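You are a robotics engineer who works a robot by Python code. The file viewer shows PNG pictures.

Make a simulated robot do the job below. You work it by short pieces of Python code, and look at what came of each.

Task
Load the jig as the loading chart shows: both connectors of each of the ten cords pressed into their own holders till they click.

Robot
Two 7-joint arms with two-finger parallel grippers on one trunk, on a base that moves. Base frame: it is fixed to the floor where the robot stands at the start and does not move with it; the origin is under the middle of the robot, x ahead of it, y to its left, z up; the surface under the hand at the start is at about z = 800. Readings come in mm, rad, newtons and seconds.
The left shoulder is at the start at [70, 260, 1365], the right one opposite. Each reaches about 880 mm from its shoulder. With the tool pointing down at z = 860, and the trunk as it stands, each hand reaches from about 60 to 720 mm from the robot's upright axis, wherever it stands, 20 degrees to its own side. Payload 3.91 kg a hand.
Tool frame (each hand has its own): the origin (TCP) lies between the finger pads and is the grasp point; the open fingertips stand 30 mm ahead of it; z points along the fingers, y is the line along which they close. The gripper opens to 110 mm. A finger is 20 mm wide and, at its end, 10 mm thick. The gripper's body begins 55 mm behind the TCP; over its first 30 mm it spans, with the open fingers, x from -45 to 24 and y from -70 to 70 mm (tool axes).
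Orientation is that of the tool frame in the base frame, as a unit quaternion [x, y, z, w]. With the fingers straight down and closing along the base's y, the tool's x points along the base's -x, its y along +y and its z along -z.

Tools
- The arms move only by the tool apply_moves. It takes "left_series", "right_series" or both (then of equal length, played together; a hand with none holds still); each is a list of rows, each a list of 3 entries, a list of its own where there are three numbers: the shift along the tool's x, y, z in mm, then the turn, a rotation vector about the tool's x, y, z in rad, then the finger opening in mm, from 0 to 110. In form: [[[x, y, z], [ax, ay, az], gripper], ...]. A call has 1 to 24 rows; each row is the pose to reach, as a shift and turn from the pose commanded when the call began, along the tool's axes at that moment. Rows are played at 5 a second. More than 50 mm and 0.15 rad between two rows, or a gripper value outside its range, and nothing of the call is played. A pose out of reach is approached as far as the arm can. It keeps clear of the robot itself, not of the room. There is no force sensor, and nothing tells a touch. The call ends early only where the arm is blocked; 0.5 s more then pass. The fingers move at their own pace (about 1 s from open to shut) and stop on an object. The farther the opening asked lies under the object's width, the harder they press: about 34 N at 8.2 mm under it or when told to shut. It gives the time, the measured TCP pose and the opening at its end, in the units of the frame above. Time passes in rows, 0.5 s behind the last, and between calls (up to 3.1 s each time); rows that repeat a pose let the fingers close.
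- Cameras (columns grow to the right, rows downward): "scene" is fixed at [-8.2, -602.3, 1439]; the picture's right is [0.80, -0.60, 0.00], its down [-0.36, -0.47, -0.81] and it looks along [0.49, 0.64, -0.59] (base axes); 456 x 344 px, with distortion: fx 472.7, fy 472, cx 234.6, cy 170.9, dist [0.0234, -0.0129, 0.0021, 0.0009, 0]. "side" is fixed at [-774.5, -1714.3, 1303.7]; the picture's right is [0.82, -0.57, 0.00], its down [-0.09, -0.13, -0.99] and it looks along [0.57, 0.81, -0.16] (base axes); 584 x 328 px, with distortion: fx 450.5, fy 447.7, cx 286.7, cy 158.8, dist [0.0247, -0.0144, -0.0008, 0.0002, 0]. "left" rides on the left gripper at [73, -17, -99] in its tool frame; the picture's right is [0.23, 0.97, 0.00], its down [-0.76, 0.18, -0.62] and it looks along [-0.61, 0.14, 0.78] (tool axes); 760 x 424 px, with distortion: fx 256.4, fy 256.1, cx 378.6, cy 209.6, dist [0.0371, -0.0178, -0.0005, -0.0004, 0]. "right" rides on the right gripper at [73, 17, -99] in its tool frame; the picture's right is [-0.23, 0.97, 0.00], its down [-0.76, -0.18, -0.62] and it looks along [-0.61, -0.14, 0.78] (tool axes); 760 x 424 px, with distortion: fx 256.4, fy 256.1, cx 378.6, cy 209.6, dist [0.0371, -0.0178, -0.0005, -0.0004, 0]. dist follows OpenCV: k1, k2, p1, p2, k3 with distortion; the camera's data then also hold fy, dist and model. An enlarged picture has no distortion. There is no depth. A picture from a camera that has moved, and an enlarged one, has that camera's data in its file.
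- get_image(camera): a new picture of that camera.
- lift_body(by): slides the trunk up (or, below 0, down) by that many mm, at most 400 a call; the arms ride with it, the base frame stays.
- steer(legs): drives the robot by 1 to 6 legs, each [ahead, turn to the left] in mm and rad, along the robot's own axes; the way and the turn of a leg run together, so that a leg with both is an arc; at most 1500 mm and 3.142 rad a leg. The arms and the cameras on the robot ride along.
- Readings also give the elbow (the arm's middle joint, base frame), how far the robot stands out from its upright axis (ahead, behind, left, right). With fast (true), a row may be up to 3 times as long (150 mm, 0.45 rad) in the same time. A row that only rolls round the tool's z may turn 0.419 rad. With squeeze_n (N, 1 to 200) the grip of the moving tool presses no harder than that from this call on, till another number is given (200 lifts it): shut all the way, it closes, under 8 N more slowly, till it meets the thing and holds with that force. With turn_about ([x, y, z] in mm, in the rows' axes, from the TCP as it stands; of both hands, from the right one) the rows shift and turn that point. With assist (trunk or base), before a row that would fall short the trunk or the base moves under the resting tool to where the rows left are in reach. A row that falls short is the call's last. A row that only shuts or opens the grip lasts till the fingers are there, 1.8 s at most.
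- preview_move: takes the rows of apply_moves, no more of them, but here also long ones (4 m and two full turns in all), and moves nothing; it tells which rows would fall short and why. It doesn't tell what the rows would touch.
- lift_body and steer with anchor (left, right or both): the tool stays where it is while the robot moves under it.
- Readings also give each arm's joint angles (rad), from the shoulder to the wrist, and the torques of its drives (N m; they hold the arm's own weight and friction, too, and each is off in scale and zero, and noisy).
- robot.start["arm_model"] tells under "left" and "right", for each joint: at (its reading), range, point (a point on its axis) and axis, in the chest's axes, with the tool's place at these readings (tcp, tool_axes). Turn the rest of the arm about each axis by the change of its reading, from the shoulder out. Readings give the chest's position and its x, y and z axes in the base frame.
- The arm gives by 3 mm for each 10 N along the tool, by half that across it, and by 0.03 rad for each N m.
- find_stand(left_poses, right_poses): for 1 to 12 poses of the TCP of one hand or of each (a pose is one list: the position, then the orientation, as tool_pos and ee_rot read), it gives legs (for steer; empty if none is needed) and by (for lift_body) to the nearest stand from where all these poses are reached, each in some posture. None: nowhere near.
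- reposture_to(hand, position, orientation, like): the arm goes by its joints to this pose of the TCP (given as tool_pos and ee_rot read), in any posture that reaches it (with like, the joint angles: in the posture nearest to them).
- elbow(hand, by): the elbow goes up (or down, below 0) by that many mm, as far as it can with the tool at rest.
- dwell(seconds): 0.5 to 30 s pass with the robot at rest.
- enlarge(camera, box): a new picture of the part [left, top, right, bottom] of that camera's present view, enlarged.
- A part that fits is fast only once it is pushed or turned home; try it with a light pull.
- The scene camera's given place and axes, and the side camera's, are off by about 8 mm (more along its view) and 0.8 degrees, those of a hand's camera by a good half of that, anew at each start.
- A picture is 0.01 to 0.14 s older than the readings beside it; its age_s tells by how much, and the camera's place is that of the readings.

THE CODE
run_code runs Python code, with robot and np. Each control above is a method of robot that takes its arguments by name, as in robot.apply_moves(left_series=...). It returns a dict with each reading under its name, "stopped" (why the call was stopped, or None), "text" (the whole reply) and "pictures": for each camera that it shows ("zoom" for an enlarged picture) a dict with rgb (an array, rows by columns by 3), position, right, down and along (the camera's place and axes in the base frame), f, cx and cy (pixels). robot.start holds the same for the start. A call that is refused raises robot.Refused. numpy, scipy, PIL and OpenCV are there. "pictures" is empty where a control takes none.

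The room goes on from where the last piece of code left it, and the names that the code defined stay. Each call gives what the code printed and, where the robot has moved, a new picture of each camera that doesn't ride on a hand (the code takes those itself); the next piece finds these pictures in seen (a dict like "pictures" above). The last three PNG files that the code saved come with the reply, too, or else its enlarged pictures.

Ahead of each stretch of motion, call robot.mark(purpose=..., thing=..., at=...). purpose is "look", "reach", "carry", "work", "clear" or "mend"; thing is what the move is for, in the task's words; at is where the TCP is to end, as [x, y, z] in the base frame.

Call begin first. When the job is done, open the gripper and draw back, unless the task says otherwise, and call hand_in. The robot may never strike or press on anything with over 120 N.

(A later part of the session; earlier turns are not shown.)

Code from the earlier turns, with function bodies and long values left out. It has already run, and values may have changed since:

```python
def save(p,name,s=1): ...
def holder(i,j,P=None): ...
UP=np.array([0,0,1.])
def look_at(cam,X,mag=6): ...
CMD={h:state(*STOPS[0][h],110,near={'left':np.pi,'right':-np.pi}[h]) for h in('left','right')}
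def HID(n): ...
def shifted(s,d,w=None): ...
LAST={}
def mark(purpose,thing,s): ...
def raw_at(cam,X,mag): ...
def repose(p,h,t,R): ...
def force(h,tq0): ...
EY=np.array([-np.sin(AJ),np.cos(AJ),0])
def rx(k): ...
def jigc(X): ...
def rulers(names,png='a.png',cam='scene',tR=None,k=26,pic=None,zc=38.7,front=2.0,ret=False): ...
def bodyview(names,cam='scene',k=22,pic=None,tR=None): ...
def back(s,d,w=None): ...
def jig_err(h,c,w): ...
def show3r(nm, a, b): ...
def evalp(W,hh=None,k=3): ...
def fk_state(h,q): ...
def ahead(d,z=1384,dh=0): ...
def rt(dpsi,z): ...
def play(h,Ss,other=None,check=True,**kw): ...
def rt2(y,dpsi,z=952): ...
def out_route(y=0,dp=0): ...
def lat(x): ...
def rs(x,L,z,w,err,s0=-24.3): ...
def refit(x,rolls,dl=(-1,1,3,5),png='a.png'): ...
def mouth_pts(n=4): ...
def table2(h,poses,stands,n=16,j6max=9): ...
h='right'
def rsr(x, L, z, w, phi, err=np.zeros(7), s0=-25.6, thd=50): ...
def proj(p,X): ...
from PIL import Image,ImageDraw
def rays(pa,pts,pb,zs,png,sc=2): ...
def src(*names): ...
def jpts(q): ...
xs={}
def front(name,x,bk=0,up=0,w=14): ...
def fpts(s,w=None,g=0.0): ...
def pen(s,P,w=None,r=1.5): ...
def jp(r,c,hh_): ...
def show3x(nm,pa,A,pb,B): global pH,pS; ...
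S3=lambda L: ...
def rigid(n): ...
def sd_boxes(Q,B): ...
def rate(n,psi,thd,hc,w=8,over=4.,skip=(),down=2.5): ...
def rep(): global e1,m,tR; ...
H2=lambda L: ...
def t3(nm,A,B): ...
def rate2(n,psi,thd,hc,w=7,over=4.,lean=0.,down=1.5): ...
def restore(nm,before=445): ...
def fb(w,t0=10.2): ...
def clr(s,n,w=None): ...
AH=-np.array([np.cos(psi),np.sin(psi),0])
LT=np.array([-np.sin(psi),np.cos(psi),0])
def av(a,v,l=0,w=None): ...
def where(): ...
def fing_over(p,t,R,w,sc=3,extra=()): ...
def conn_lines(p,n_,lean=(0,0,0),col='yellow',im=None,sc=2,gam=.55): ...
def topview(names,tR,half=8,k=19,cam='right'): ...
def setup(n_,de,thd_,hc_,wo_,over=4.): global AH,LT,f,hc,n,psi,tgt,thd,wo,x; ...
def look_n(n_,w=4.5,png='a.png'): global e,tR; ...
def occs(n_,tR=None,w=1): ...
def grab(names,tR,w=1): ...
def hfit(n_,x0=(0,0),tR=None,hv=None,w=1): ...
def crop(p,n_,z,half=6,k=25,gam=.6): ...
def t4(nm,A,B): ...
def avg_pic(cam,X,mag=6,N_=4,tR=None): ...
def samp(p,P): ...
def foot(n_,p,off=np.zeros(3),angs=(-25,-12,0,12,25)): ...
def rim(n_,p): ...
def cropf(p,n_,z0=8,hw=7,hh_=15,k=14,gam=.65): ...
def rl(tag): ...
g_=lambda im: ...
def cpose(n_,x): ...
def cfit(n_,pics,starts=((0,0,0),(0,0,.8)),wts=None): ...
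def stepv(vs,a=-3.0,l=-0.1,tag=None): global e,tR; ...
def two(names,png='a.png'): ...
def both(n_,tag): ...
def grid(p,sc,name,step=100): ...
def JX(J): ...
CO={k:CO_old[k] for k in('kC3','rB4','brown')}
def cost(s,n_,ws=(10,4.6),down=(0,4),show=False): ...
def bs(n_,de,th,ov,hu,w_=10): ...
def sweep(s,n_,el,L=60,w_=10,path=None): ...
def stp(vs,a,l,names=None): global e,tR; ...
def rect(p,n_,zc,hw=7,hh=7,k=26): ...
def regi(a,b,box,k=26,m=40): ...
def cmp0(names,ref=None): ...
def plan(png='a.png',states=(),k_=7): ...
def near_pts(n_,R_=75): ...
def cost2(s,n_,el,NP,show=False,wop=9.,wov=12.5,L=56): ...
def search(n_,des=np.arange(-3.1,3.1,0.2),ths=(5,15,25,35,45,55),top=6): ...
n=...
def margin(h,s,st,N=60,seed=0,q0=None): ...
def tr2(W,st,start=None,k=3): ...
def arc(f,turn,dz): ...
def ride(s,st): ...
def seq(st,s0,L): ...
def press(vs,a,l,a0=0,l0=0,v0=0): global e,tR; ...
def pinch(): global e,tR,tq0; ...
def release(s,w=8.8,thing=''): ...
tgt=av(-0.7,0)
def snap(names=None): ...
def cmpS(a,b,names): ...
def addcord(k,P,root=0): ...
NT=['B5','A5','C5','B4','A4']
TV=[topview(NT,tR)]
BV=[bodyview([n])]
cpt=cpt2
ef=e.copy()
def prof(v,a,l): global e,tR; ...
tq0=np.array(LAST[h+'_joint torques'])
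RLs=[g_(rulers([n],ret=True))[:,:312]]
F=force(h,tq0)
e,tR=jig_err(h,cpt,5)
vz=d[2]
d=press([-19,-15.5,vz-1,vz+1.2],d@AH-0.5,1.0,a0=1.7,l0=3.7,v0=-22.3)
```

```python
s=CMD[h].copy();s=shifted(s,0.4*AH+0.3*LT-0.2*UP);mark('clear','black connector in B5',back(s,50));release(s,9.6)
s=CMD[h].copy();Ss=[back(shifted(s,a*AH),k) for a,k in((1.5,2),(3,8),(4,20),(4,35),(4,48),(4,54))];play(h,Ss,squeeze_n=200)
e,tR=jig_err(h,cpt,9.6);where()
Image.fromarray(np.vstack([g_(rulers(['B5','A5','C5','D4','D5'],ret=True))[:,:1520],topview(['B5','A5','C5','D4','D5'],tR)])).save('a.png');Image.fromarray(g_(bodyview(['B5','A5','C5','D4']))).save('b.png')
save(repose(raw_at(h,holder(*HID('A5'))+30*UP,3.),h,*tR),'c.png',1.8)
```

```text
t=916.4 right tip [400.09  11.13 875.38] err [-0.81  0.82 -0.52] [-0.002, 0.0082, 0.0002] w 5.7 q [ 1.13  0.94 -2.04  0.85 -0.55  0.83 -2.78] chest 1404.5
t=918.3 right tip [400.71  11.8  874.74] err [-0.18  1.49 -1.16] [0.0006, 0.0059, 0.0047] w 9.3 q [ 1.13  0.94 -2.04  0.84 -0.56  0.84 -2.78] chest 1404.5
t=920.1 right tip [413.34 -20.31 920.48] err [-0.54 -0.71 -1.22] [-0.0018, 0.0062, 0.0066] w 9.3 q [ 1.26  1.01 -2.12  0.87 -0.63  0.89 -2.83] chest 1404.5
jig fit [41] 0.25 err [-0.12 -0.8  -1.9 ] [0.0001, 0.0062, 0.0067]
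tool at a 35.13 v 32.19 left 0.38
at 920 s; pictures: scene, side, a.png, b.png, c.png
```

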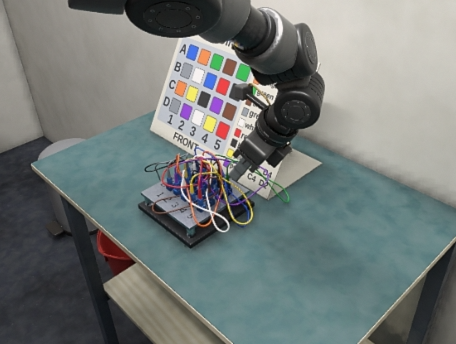

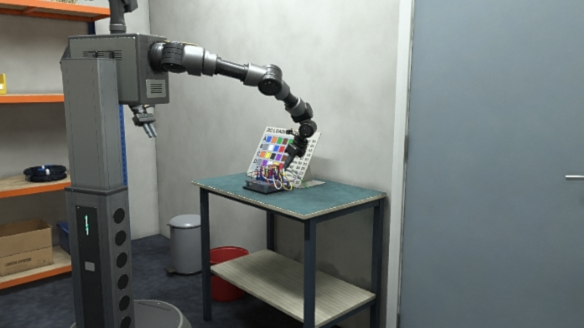

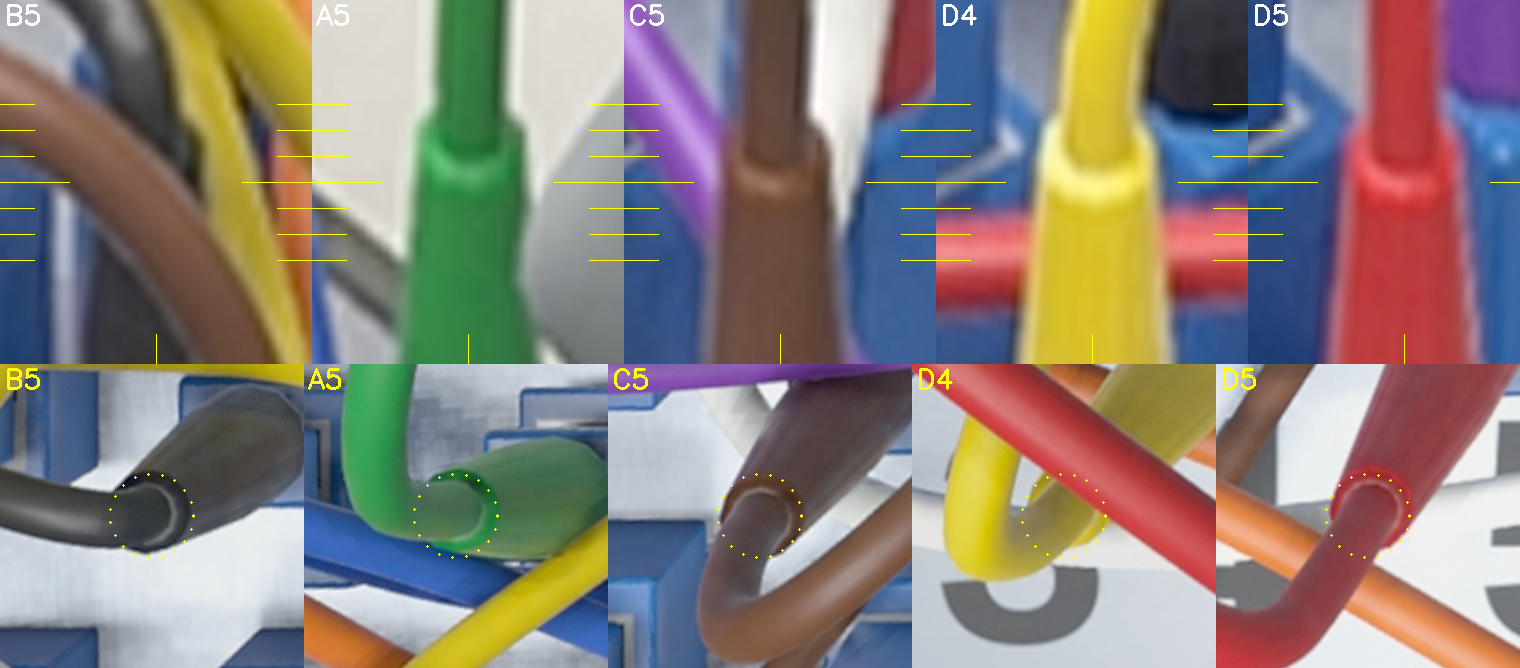

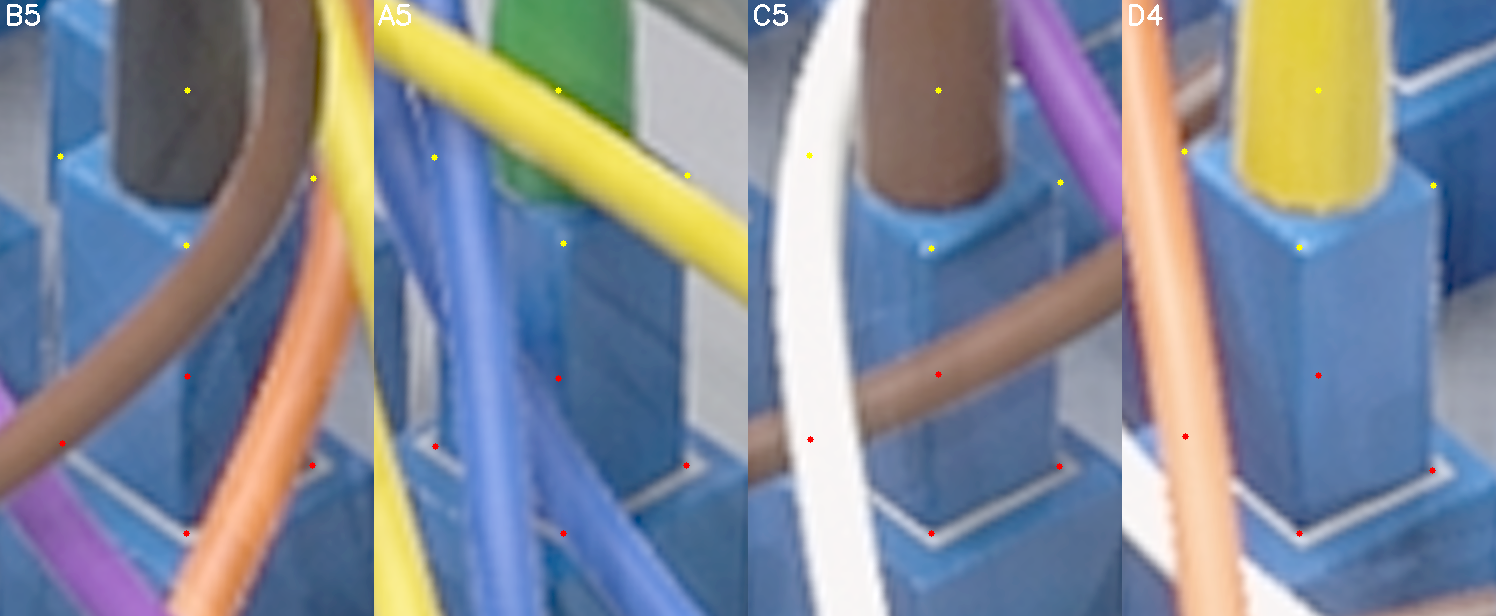

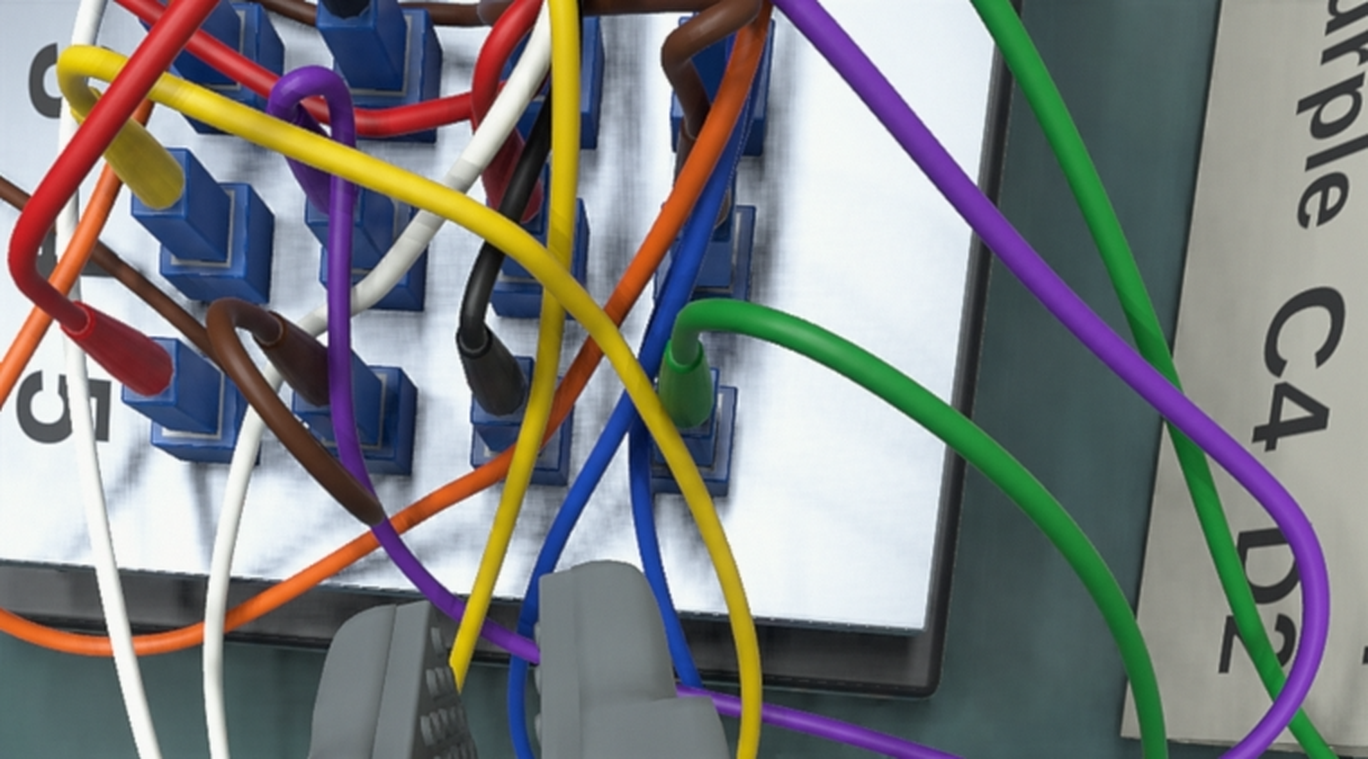

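```python
pH=repose(raw_at(h,holder(*HID('A5'))+30*UP,3.),h,*tR);save(pH,'a.png',2)
pS=look_at('scene',holder(*HID('A5'))+25*UP-10*EY,mag=6);save(pS,'b.png',3)
```

```text
at 920 s; pictures: a.png, b.png
```

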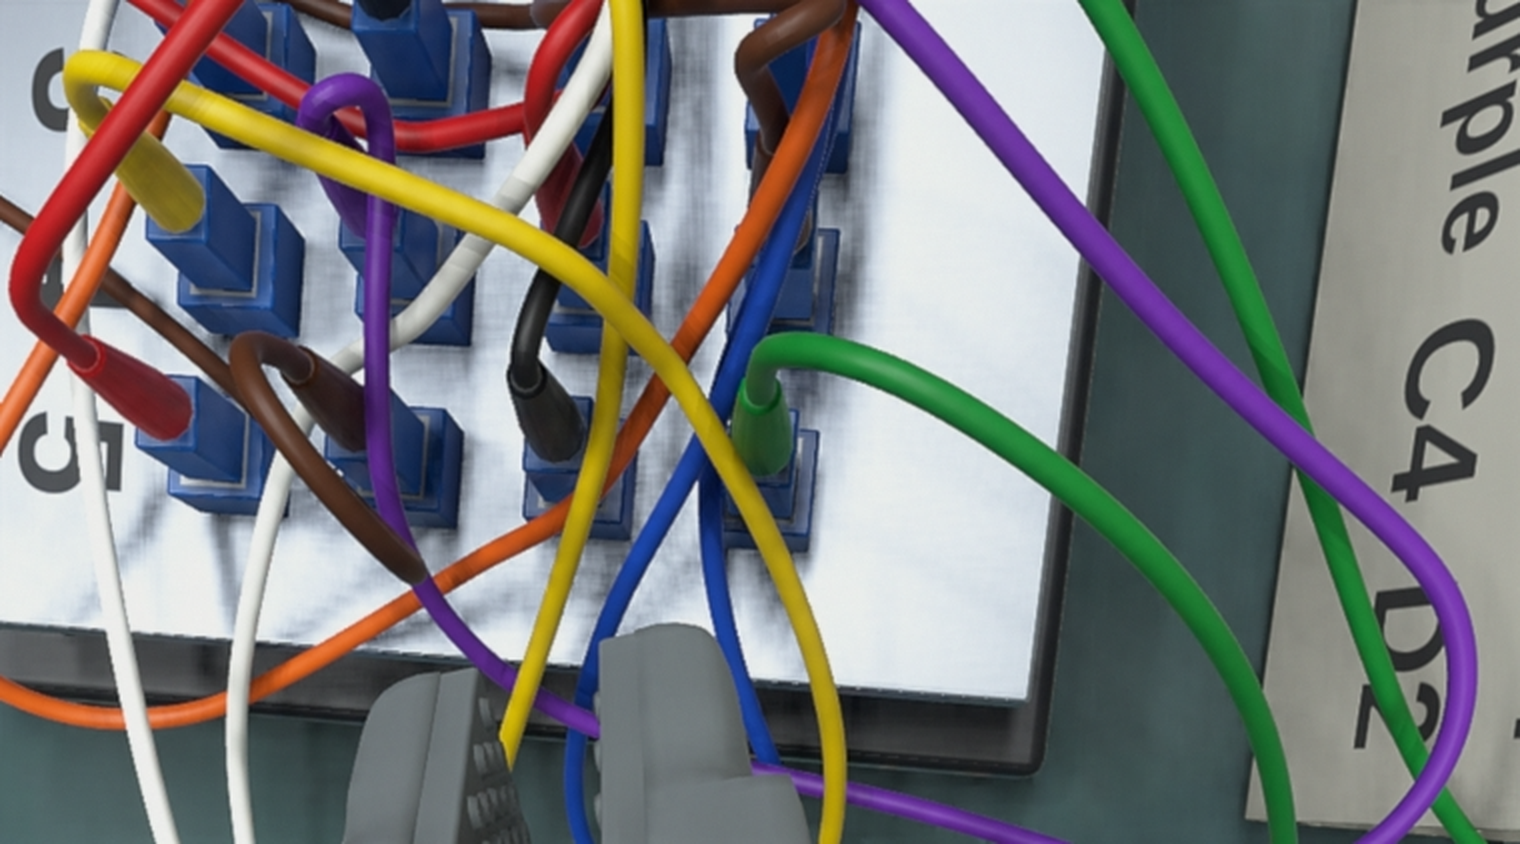

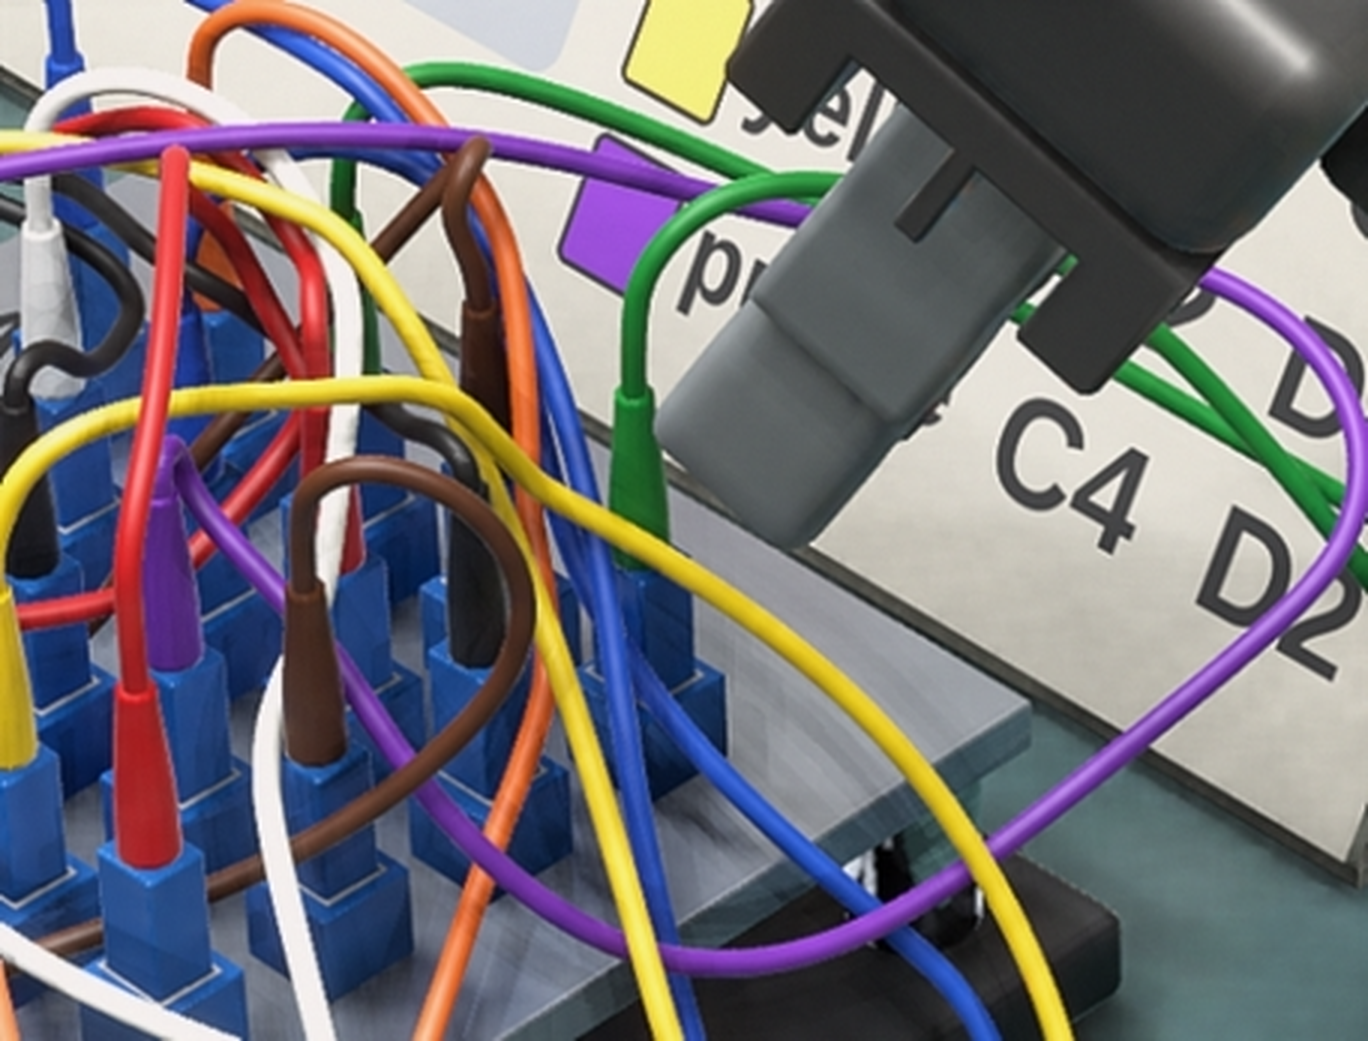

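```python
yD=show3r('yD4',[(300,148),(400,187),(500,228),(570,268),(625,318),(670,372),(712,430),(750,497),(790,580),(822,670),(835,770)],[(60,440),(150,408),(250,398),(350,390),(430,392),(470,412),(505,455),(545,490),(620,532),(700,582),(800,655),(900,750),(980,865),(1030,975),(1055,1035)])
yC=show3r('yC2',[(627,10),(628,120),(622,260),(612,370),(597,460),(567,560),(535,660),(510,750)],[(190,175),(260,197),(320,225),(375,285),(425,355),(470,440),(510,520),(550,630),(600,790),(640,930),(665,1035)])
addcord('yD4',np.vstack([CO['yD4'][:5],yD[1:]]));addcord('yC2',np.vstack([CO['yC2'][:9],yC[1:]]))
print(np.round(jigc(CO['yD4']),1).tolist());print(np.round(jigc(CO['yC2']),1).tolist())
xs['A5']=np.array([0,0,.3]);NP=near_pts('A5')
for de in(1.5,1.7,1.85,2.0): print(de,cost2(bs('A5',de,32,4.2,34),'A5',np.radians(58),NP,show=True))
Image.fromarray(np.vstack([g_(rulers(['A1','A2','A3','A4','A5'],ret=True)),g_(rulers(['B1','B2','B3','B4','B5'],ret=True)),g_(rulers(['C1','C2','C3','C4','C5'],ret=True))])).save('a.png')
```

```text
yD4 [[1.85, 4.34, 52.98, 0.06], [1.47, 4.43, 50.08, 0.03], [1.08, 4.51, 46.73, 0.14], [0.81, 4.61, 43.37, 0.07], [0.6, 4.7, 36.24, 0.06], [0.41, 4.83, 28.82, 0.05], [0.22, 5.01, 23.79, 0.05], [0.02, 5.26, 18.47, 0.02], [-0.21, 5.58, 11.42, 0.19], [-0.42, 5.97, 2.33, 0.05], [-0.55, 6.46, -9.46, 0.01]]
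yC2 [[0.62, 3.76, 50.63, 0.03], [0.6, 4.07, 45.98, 0.03], [0.62, 4.49, 37.77, 0.09], [0.67, 4.84, 29.75, 0.04], [0.76, 5.16, 21.49, 0.06], [0.92, 5.57, 12.32, 0.0], [1.12, 6.03, 1.55, 0.07], [1.32, 6.49, -12.13, 0.03]]
[[3.0, 4.0, 38.9], [3.0, 4.0, 46.5], [2.9, 4.1, 55.9], [2.6, 4.2, 60.7], [2.2, 4.3, 60.0], [1.5, 4.4, 50.1], [1.1, 4.5, 46.7], [0.8, 4.6, 43.4], [0.6, 4.7, 36.2], [0.4, 4.8, 28.8], [0.2, 5.0, 23.8], [0.0, 5.3, 18.5], [-0.2, 5.6, 11.4], [-0.4, 6.0, 2.3], [-0.6, 6.5, -9.5]]
[[2.0, 2.0, 38.6], [2.0, 2.0, 48.3], [1.8, 2.0, 55.8], [1.6, 2.1, 57.9], [1.4, 2.3, 59.3], [1.2, 2.5, 59.9], [1.2, 2.7, 60.7], [1.0, 3.2, 60.7], [0.8, 3.7, 57.6], [0.6, 4.1, 46.0], [0.6, 4.5, 37.8], [0.7, 4.8, 29.7], [0.8, 5.2, 21.5], [0.9, 5.6, 12.3], [1.1, 6.0, 1.5], [1.3, 6.5, -12.1]]
1.5 (1.3, {'yD4': (0.2, 1.3, 89), 'oA2': (1.0, 3.6, 100), 'yC2': (0.1, 1.0, 104)}, 4.7)
1.7 (1.6, {'GA5': (1.3, 2.1, 40), 'oA2': (0.3, 1.9, 100)}, 4.7)
1.85 (3.6, {'GA5': (3.5, 3.7, 39), 'oA2': (0.1, 0.4, 101)}, 4.5)
2.0 (6.9, {'GA5': (6.9, 5.1, 39)}, 5.6)
at 920 s; pictures: a.png
```

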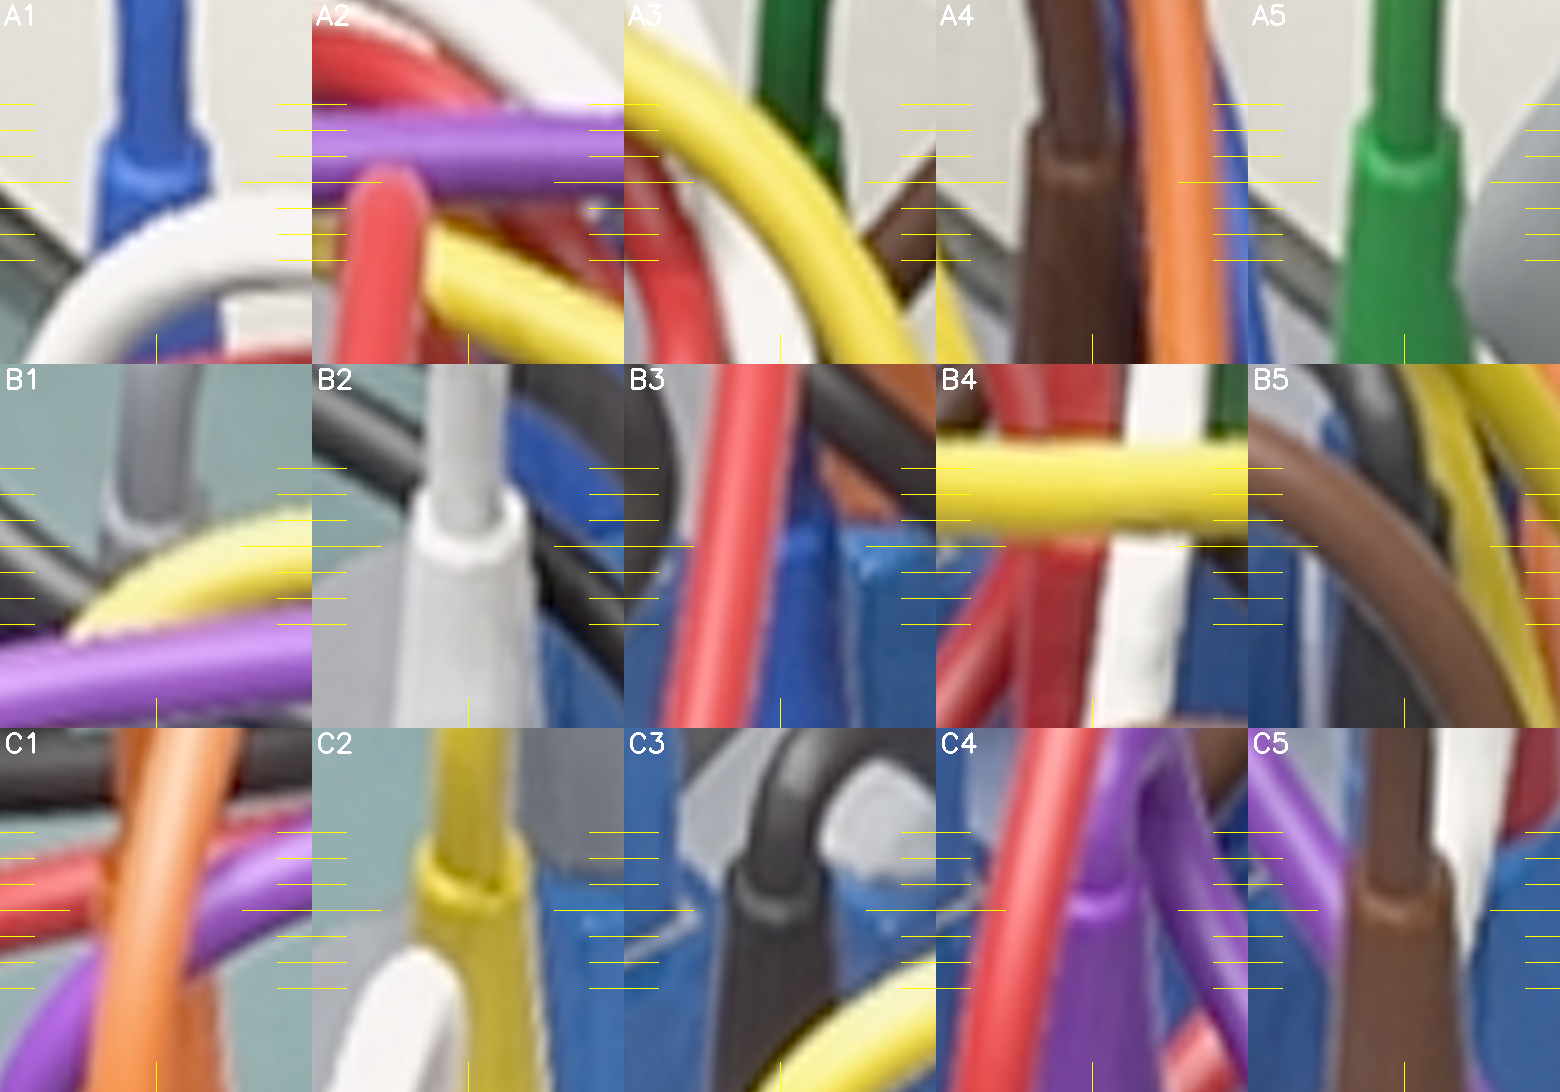

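```python
xs['A5']=np.array([0.1,0,0.3]);setup('A5',1.7,32,34-4.4*np.tan(np.radians(32)),9.3,4.4)
ef=e.copy();ef[3:]=0;ef[2]=-1.2
Ss=evalp([av(24,28)-ef,av(11,9)-ef],k=0)
mark('reach','green connector in A5',tgt);play(h,Ss)
e,tR=jig_err(h,cpt,9.3);where()
NT=['A5','B5','A4','B4','C5'];TV=[topview(NT,tR)];BV=[bodyview([n])];Image.fromarray(TV[0]).save('a.png')
save(repose(raw_at(h,holder(*HID(n))+30*UP,3.5),h,*tR),'b.png',1.8)
```

```text
5 ok q3 max -1.98 j5 min -0.63 j6 min 0.79 j2 min 0.99 end [ 1.16  0.99 -1.98  0.86 -0.57  0.79 -2.67]
dq [0.04 0.01 0.05 0.01 0.02 0.03 0.06] chart 87 jig [[114, 88, 146], [190, 143, 239]]
t=921.5 right tip [424.88   6.71 895.72] err [-1.26  1.3  -2.09] [-0.0007, 0.0062, 0.0088] w 9.3 q [ 1.15  0.98 -1.99  0.85 -0.57  0.8  -2.67] chest 1404.5
jig fit [34] 0.15 err [-0.21 -0.05 -2.25] [-0.0003, 0.006, 0.009]
tool at a 10.26 v 7.95 left -0.10
at 922 s; pictures: scene, side, a.png, b.png
```

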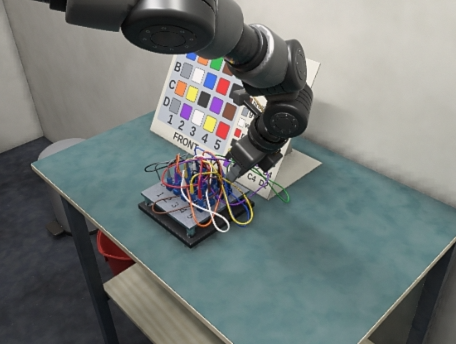

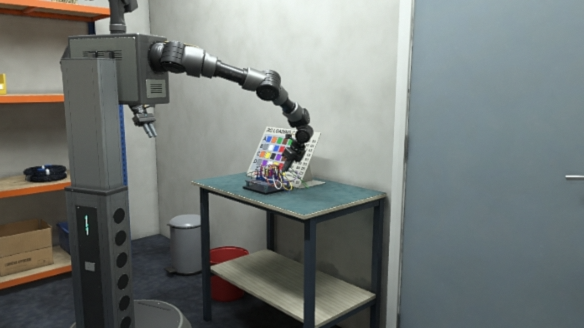

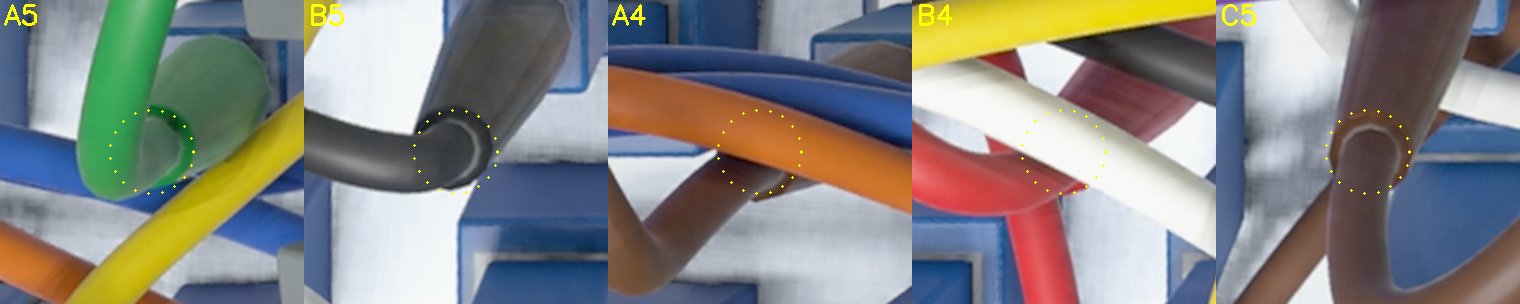

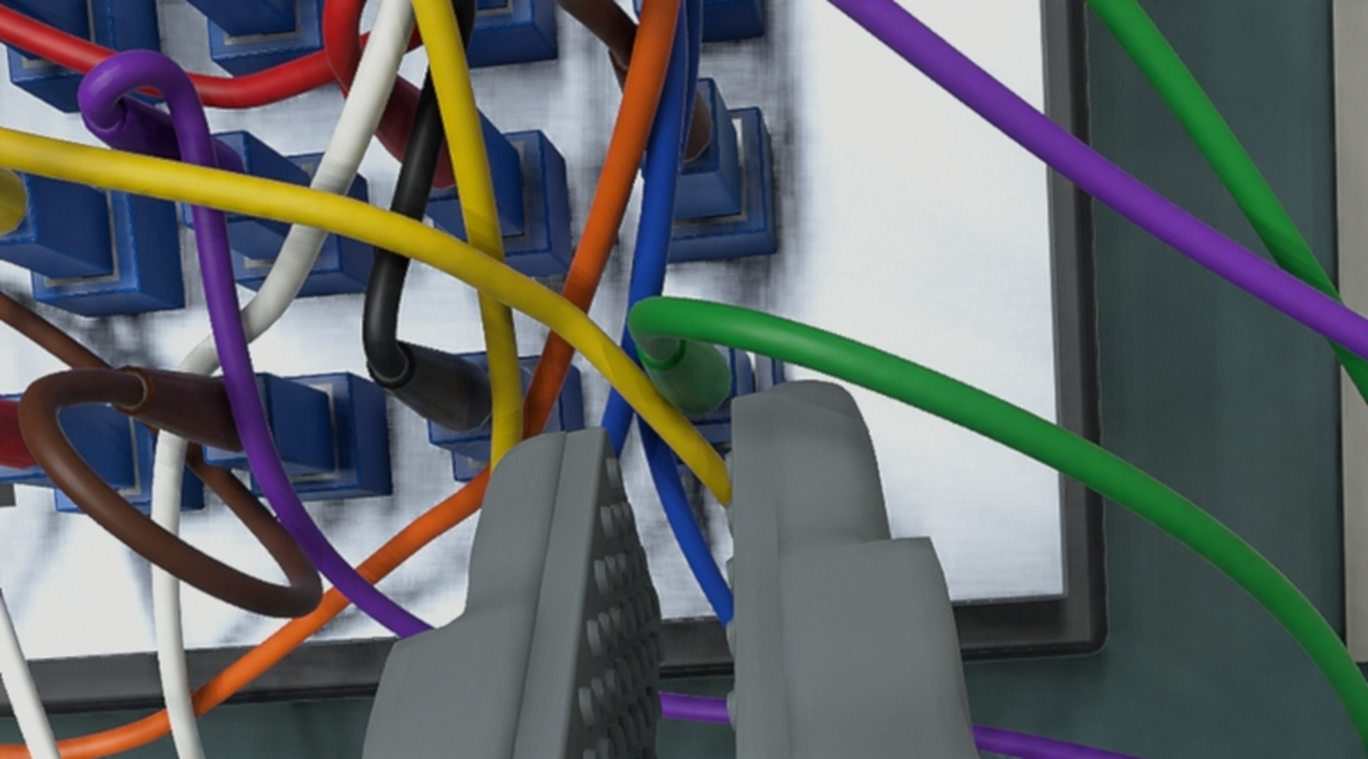

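```python
ef=e.copy();ef[3:]=0;ef[:3]+=0.5*AH+0.3*UP
play(h,[av(7.5,3.5)-ef,av(3.5,.8)-ef,av(0,0)-ef,av(0,0)-ef],check=False)
e,tR=jig_err(h,cpt,9.3);d=where();TV.append(topview(NT,tR));BV.append(bodyview([n]))
mark('work','green connector in A5',av(0,-2))
ef[:3]+=(d@LT)*LT
play(h,[av(0,0,0,0)-ef],check=False,squeeze_n=200);e,tR=jig_err(h,cpt,5);d0=where();TV.append(topview(NT,tR));BV.append(bodyview([n]));tq0=np.array(LAST[h+'_joint torques'])
d=press([-2.5,-5.5,-7.5],1.0,1.2)
```

```text
t=922.6 right tip [423.31  15.43 887.3 ] err [ 0.03 -0.35 -2.26] [-0.0005, 0.0068, 0.0077] w 9.3 q [ 1.13  0.96 -1.97  0.85 -0.56  0.79 -2.65] chest 1404.5
jig fit [32] 0.14 err [ 0.6  -0.66 -1.88] [-0.0001, 0.0075, 0.0073]
tool at a 0.29 v 0.07 left -0.63
t=923.7 right tip [423.37  17.63 887.9 ] err [ 0.7   2.01 -1.66] [-0.0019, 0.004, 0.0032] w 3.8 q [ 1.13  0.97 -1.97  0.86 -0.55  0.78 -2.65] chest 1404.5
jig fit [35] 0.19 err [ 0.53 -0.64 -1.65] [-0.0007, 0.0053, 0.003]
tool at a 0.26 v 0.30 left 0.06
t=924.5 right tip [421.63  16.14 888.16] err [-0.14  1.79  6.1 ] [-0.0023, 0.0191, -0.0005] w 3.7 q [ 1.12  0.96 -1.96  0.84 -0.54  0.8  -2.66] chest 1406.1
jig fit [34] 0.18 err [ 0.35 -0.1   5.5 ] [-0.0021, 0.0195, -0.0007]
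tool at a 0.69 v -0.05 left 1.30
cmd -7.5 tool -0.05 lag 7.45 F [ -0.4  -0.2 -15.2]
at 924 s; pictures: scene, side, a.png, b.png
```

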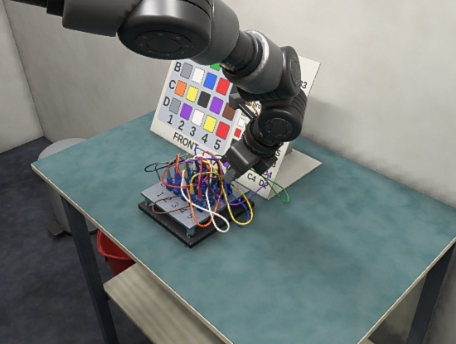

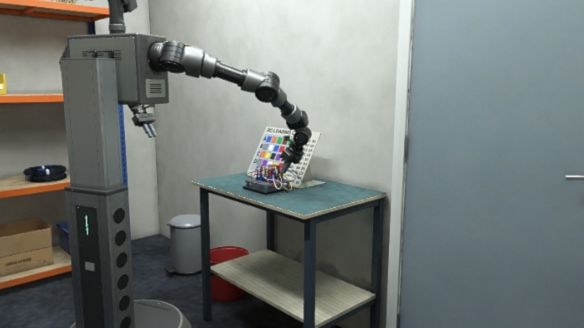

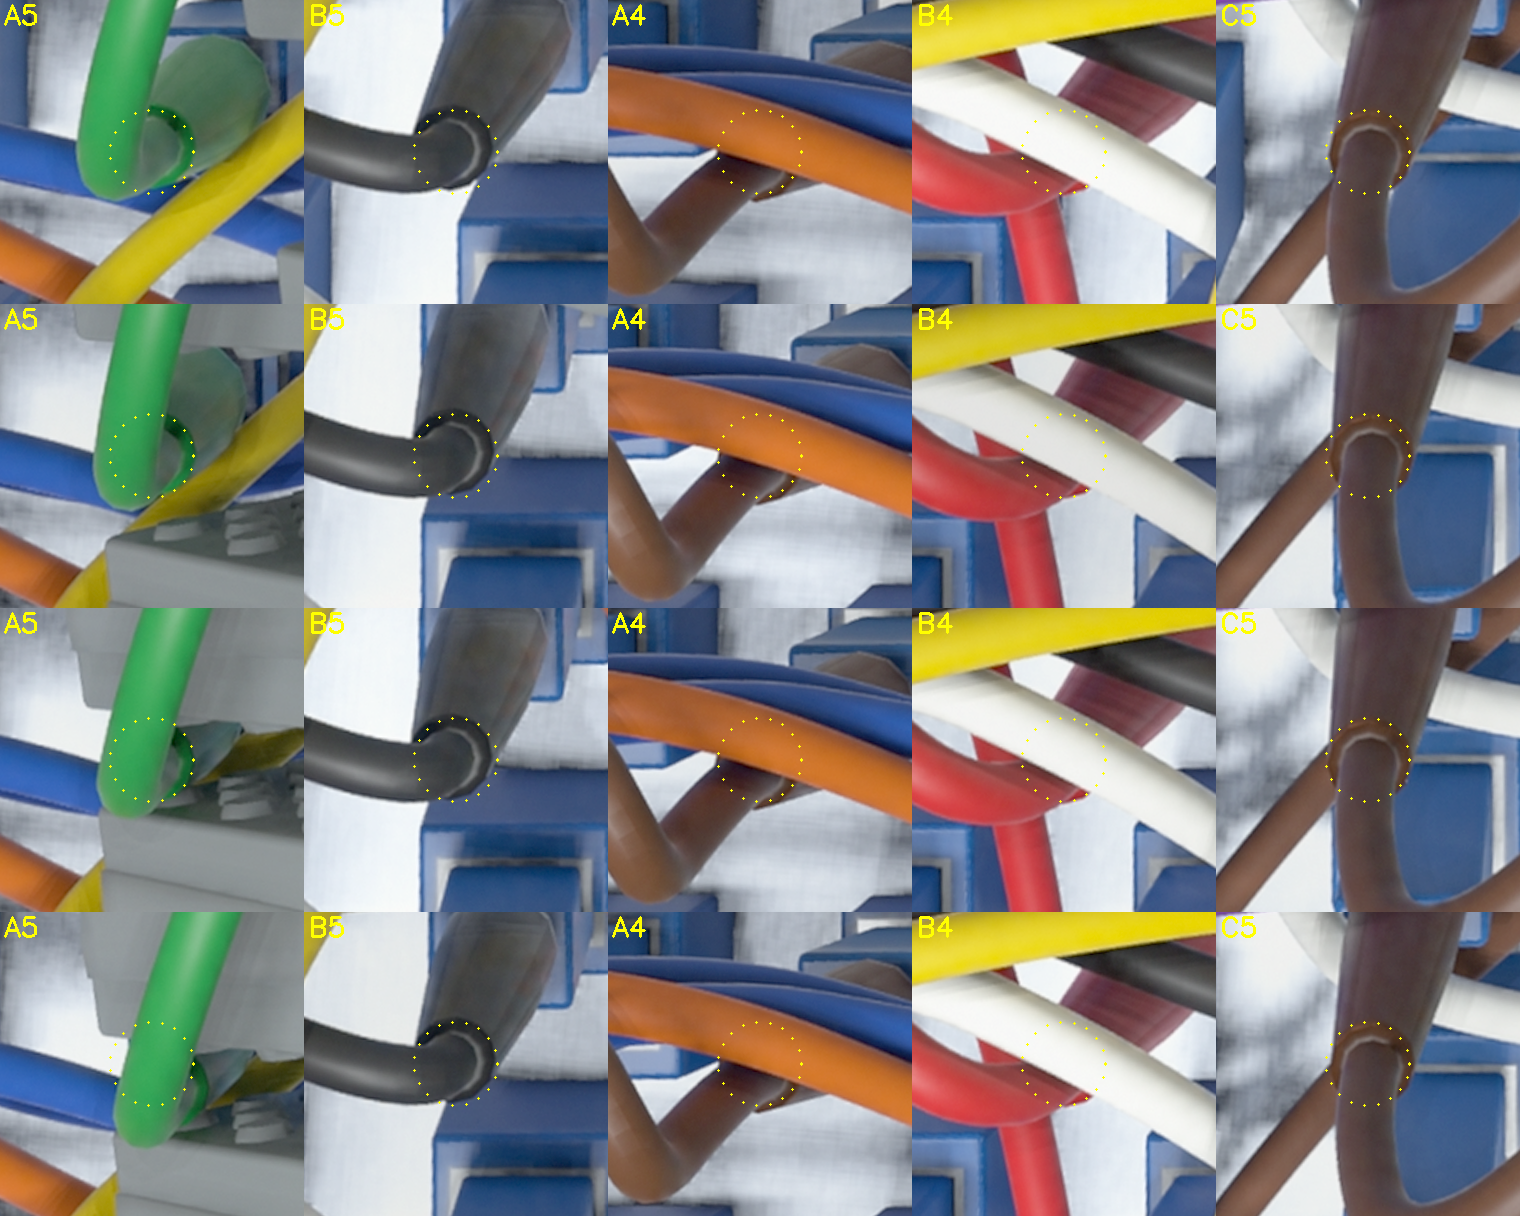

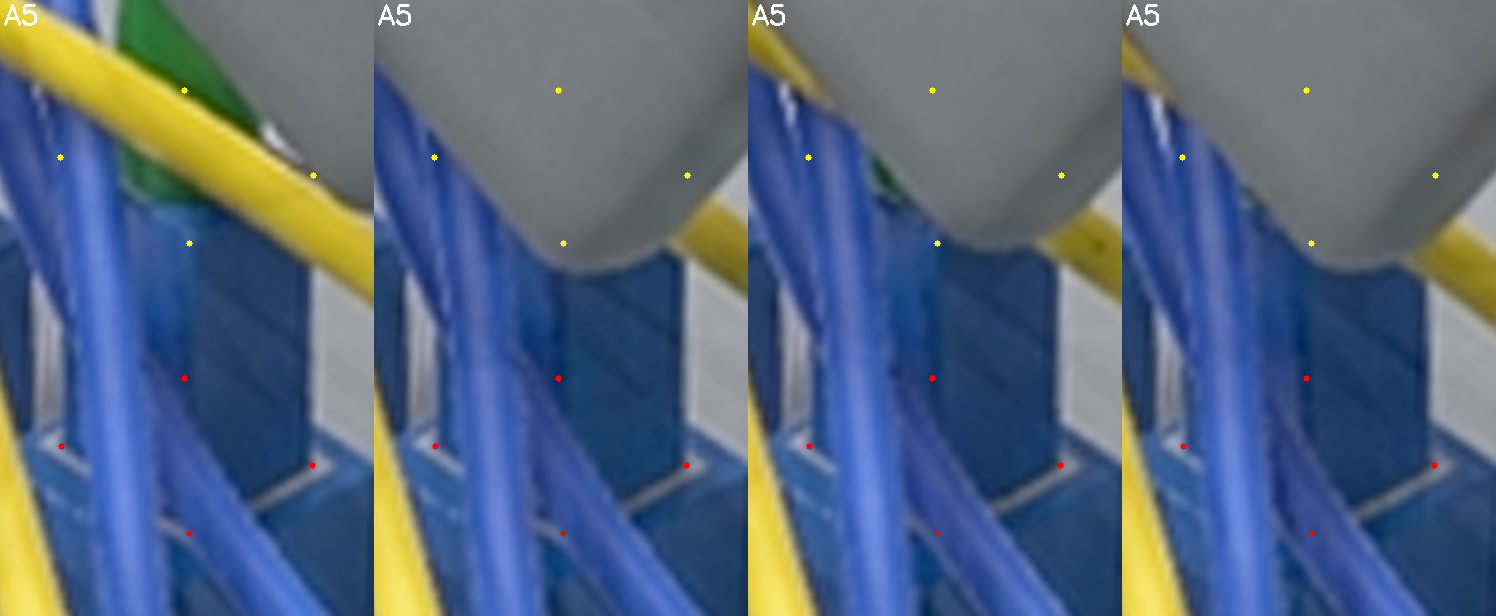

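```python
for v,a,l in((-9.5,.7,.1),(-11.5,.8,.2),(-13.5,1.0,.4)): d=prof(v,a,l)
Image.fromarray(np.hstack(BV[-4:])).save('b.png');Image.fromarray(np.hstack([t[:,:304] for t in TV[-5:]])).save('a.png')
```

```text
cmd -9.5 tool -0.26 lag 9.24 F [  0.1   0.1 -16.6] a 0.68 l 1.08 w 3.7
cmd -11.5 tool -0.55 lag 10.95 F [  0.9   0.2 -20.5] a 0.60 l 1.03 w 3.7
cmd -13.5 tool -1.50 lag 12.00 F [  0.2  -0.9 -22.4] a 0.31 l 0.90 w 4.1
at 926 s; pictures: scene, side, b.png, a.png
```

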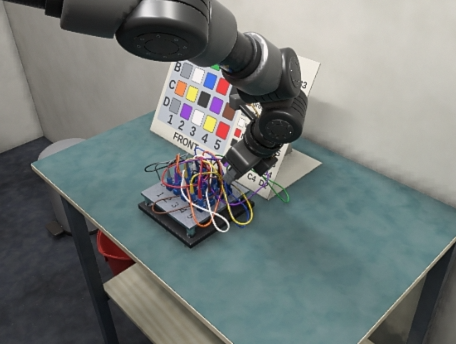

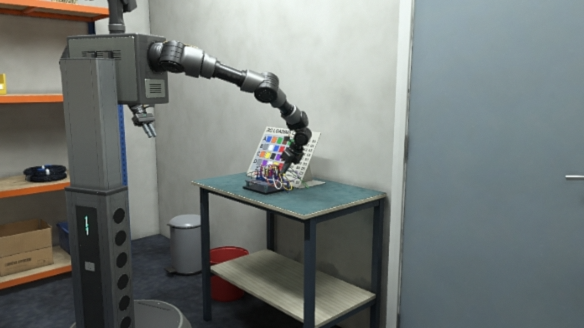

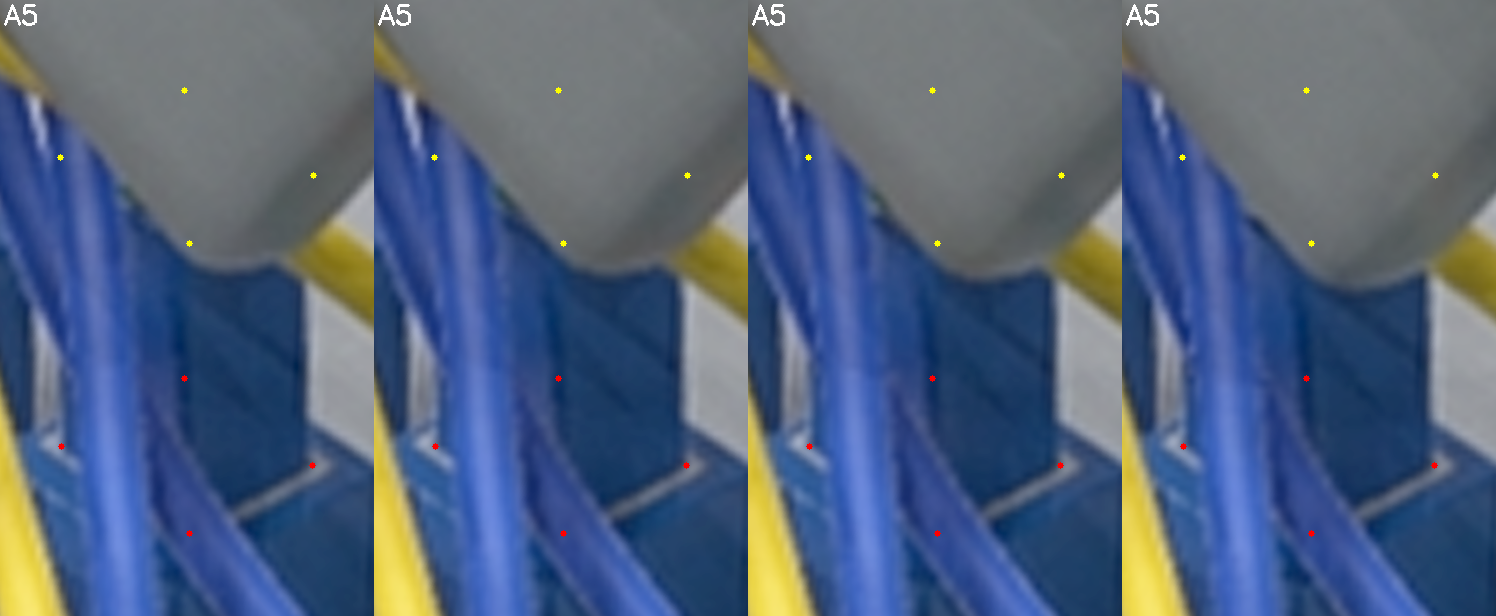

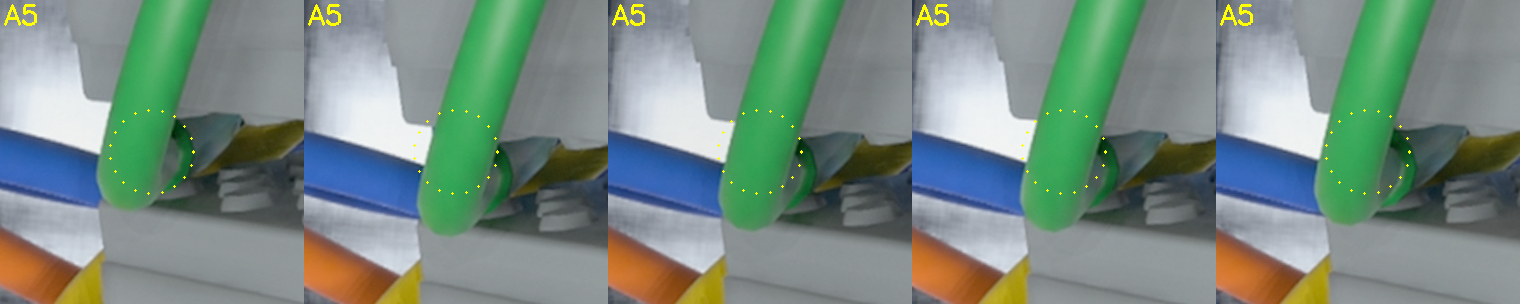

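```python
d=press([-14.7,-16],1.1,-0.5,a0=1.0,l0=0,v0=-13.5);vz=d[2]
d=press([-13,-9.5,vz-2,vz],d@AH+0.3,-0.2,a0=1.1,l0=-.5,v0=-16)
Image.fromarray(np.hstack([t[:,:304] for t in TV[-5:]])).save('a.png');Image.fromarray(np.hstack([BV[1]]+BV[-3:])).save('b.png')
```

```text
t=926.1 right tip [422.06  17.06 885.18] err [-1.38  2.38 11.62] [-0.0017, 0.0281, -0.0045] w 4.2 q [ 1.1   0.95 -1.96  0.8  -0.52  0.83 -2.66] chest 1406.0
jig fit [35] 0.15 err [-0.79  0.46 11.72] [-0.0004, 0.0276, -0.0041]
tool at a -0.05 v -2.33 left 0.56
cmd -16.0 tool -2.33 lag 13.67 F [  1.4   0.3 -25. ]
t=927.2 right tip [422.59  16.88 885.39] err [-0.34  1.46 -1.84] [0.0006, 0.0102, 0.0055] w 4.2 q [ 1.13  0.96 -1.97  0.85 -0.55  0.78 -2.65] chest 1404.7
jig fit [35] 0.11 err [-0.12  0.   -1.95] [0.0004, 0.0106, 0.0055]
tool at a -0.28 v -2.33 left 0.33
cmd -2.3 tool -2.33 lag -0.00 F [ 0.1 -2.   1. ]
at 927 s; pictures: scene, side, a.png, b.png
```

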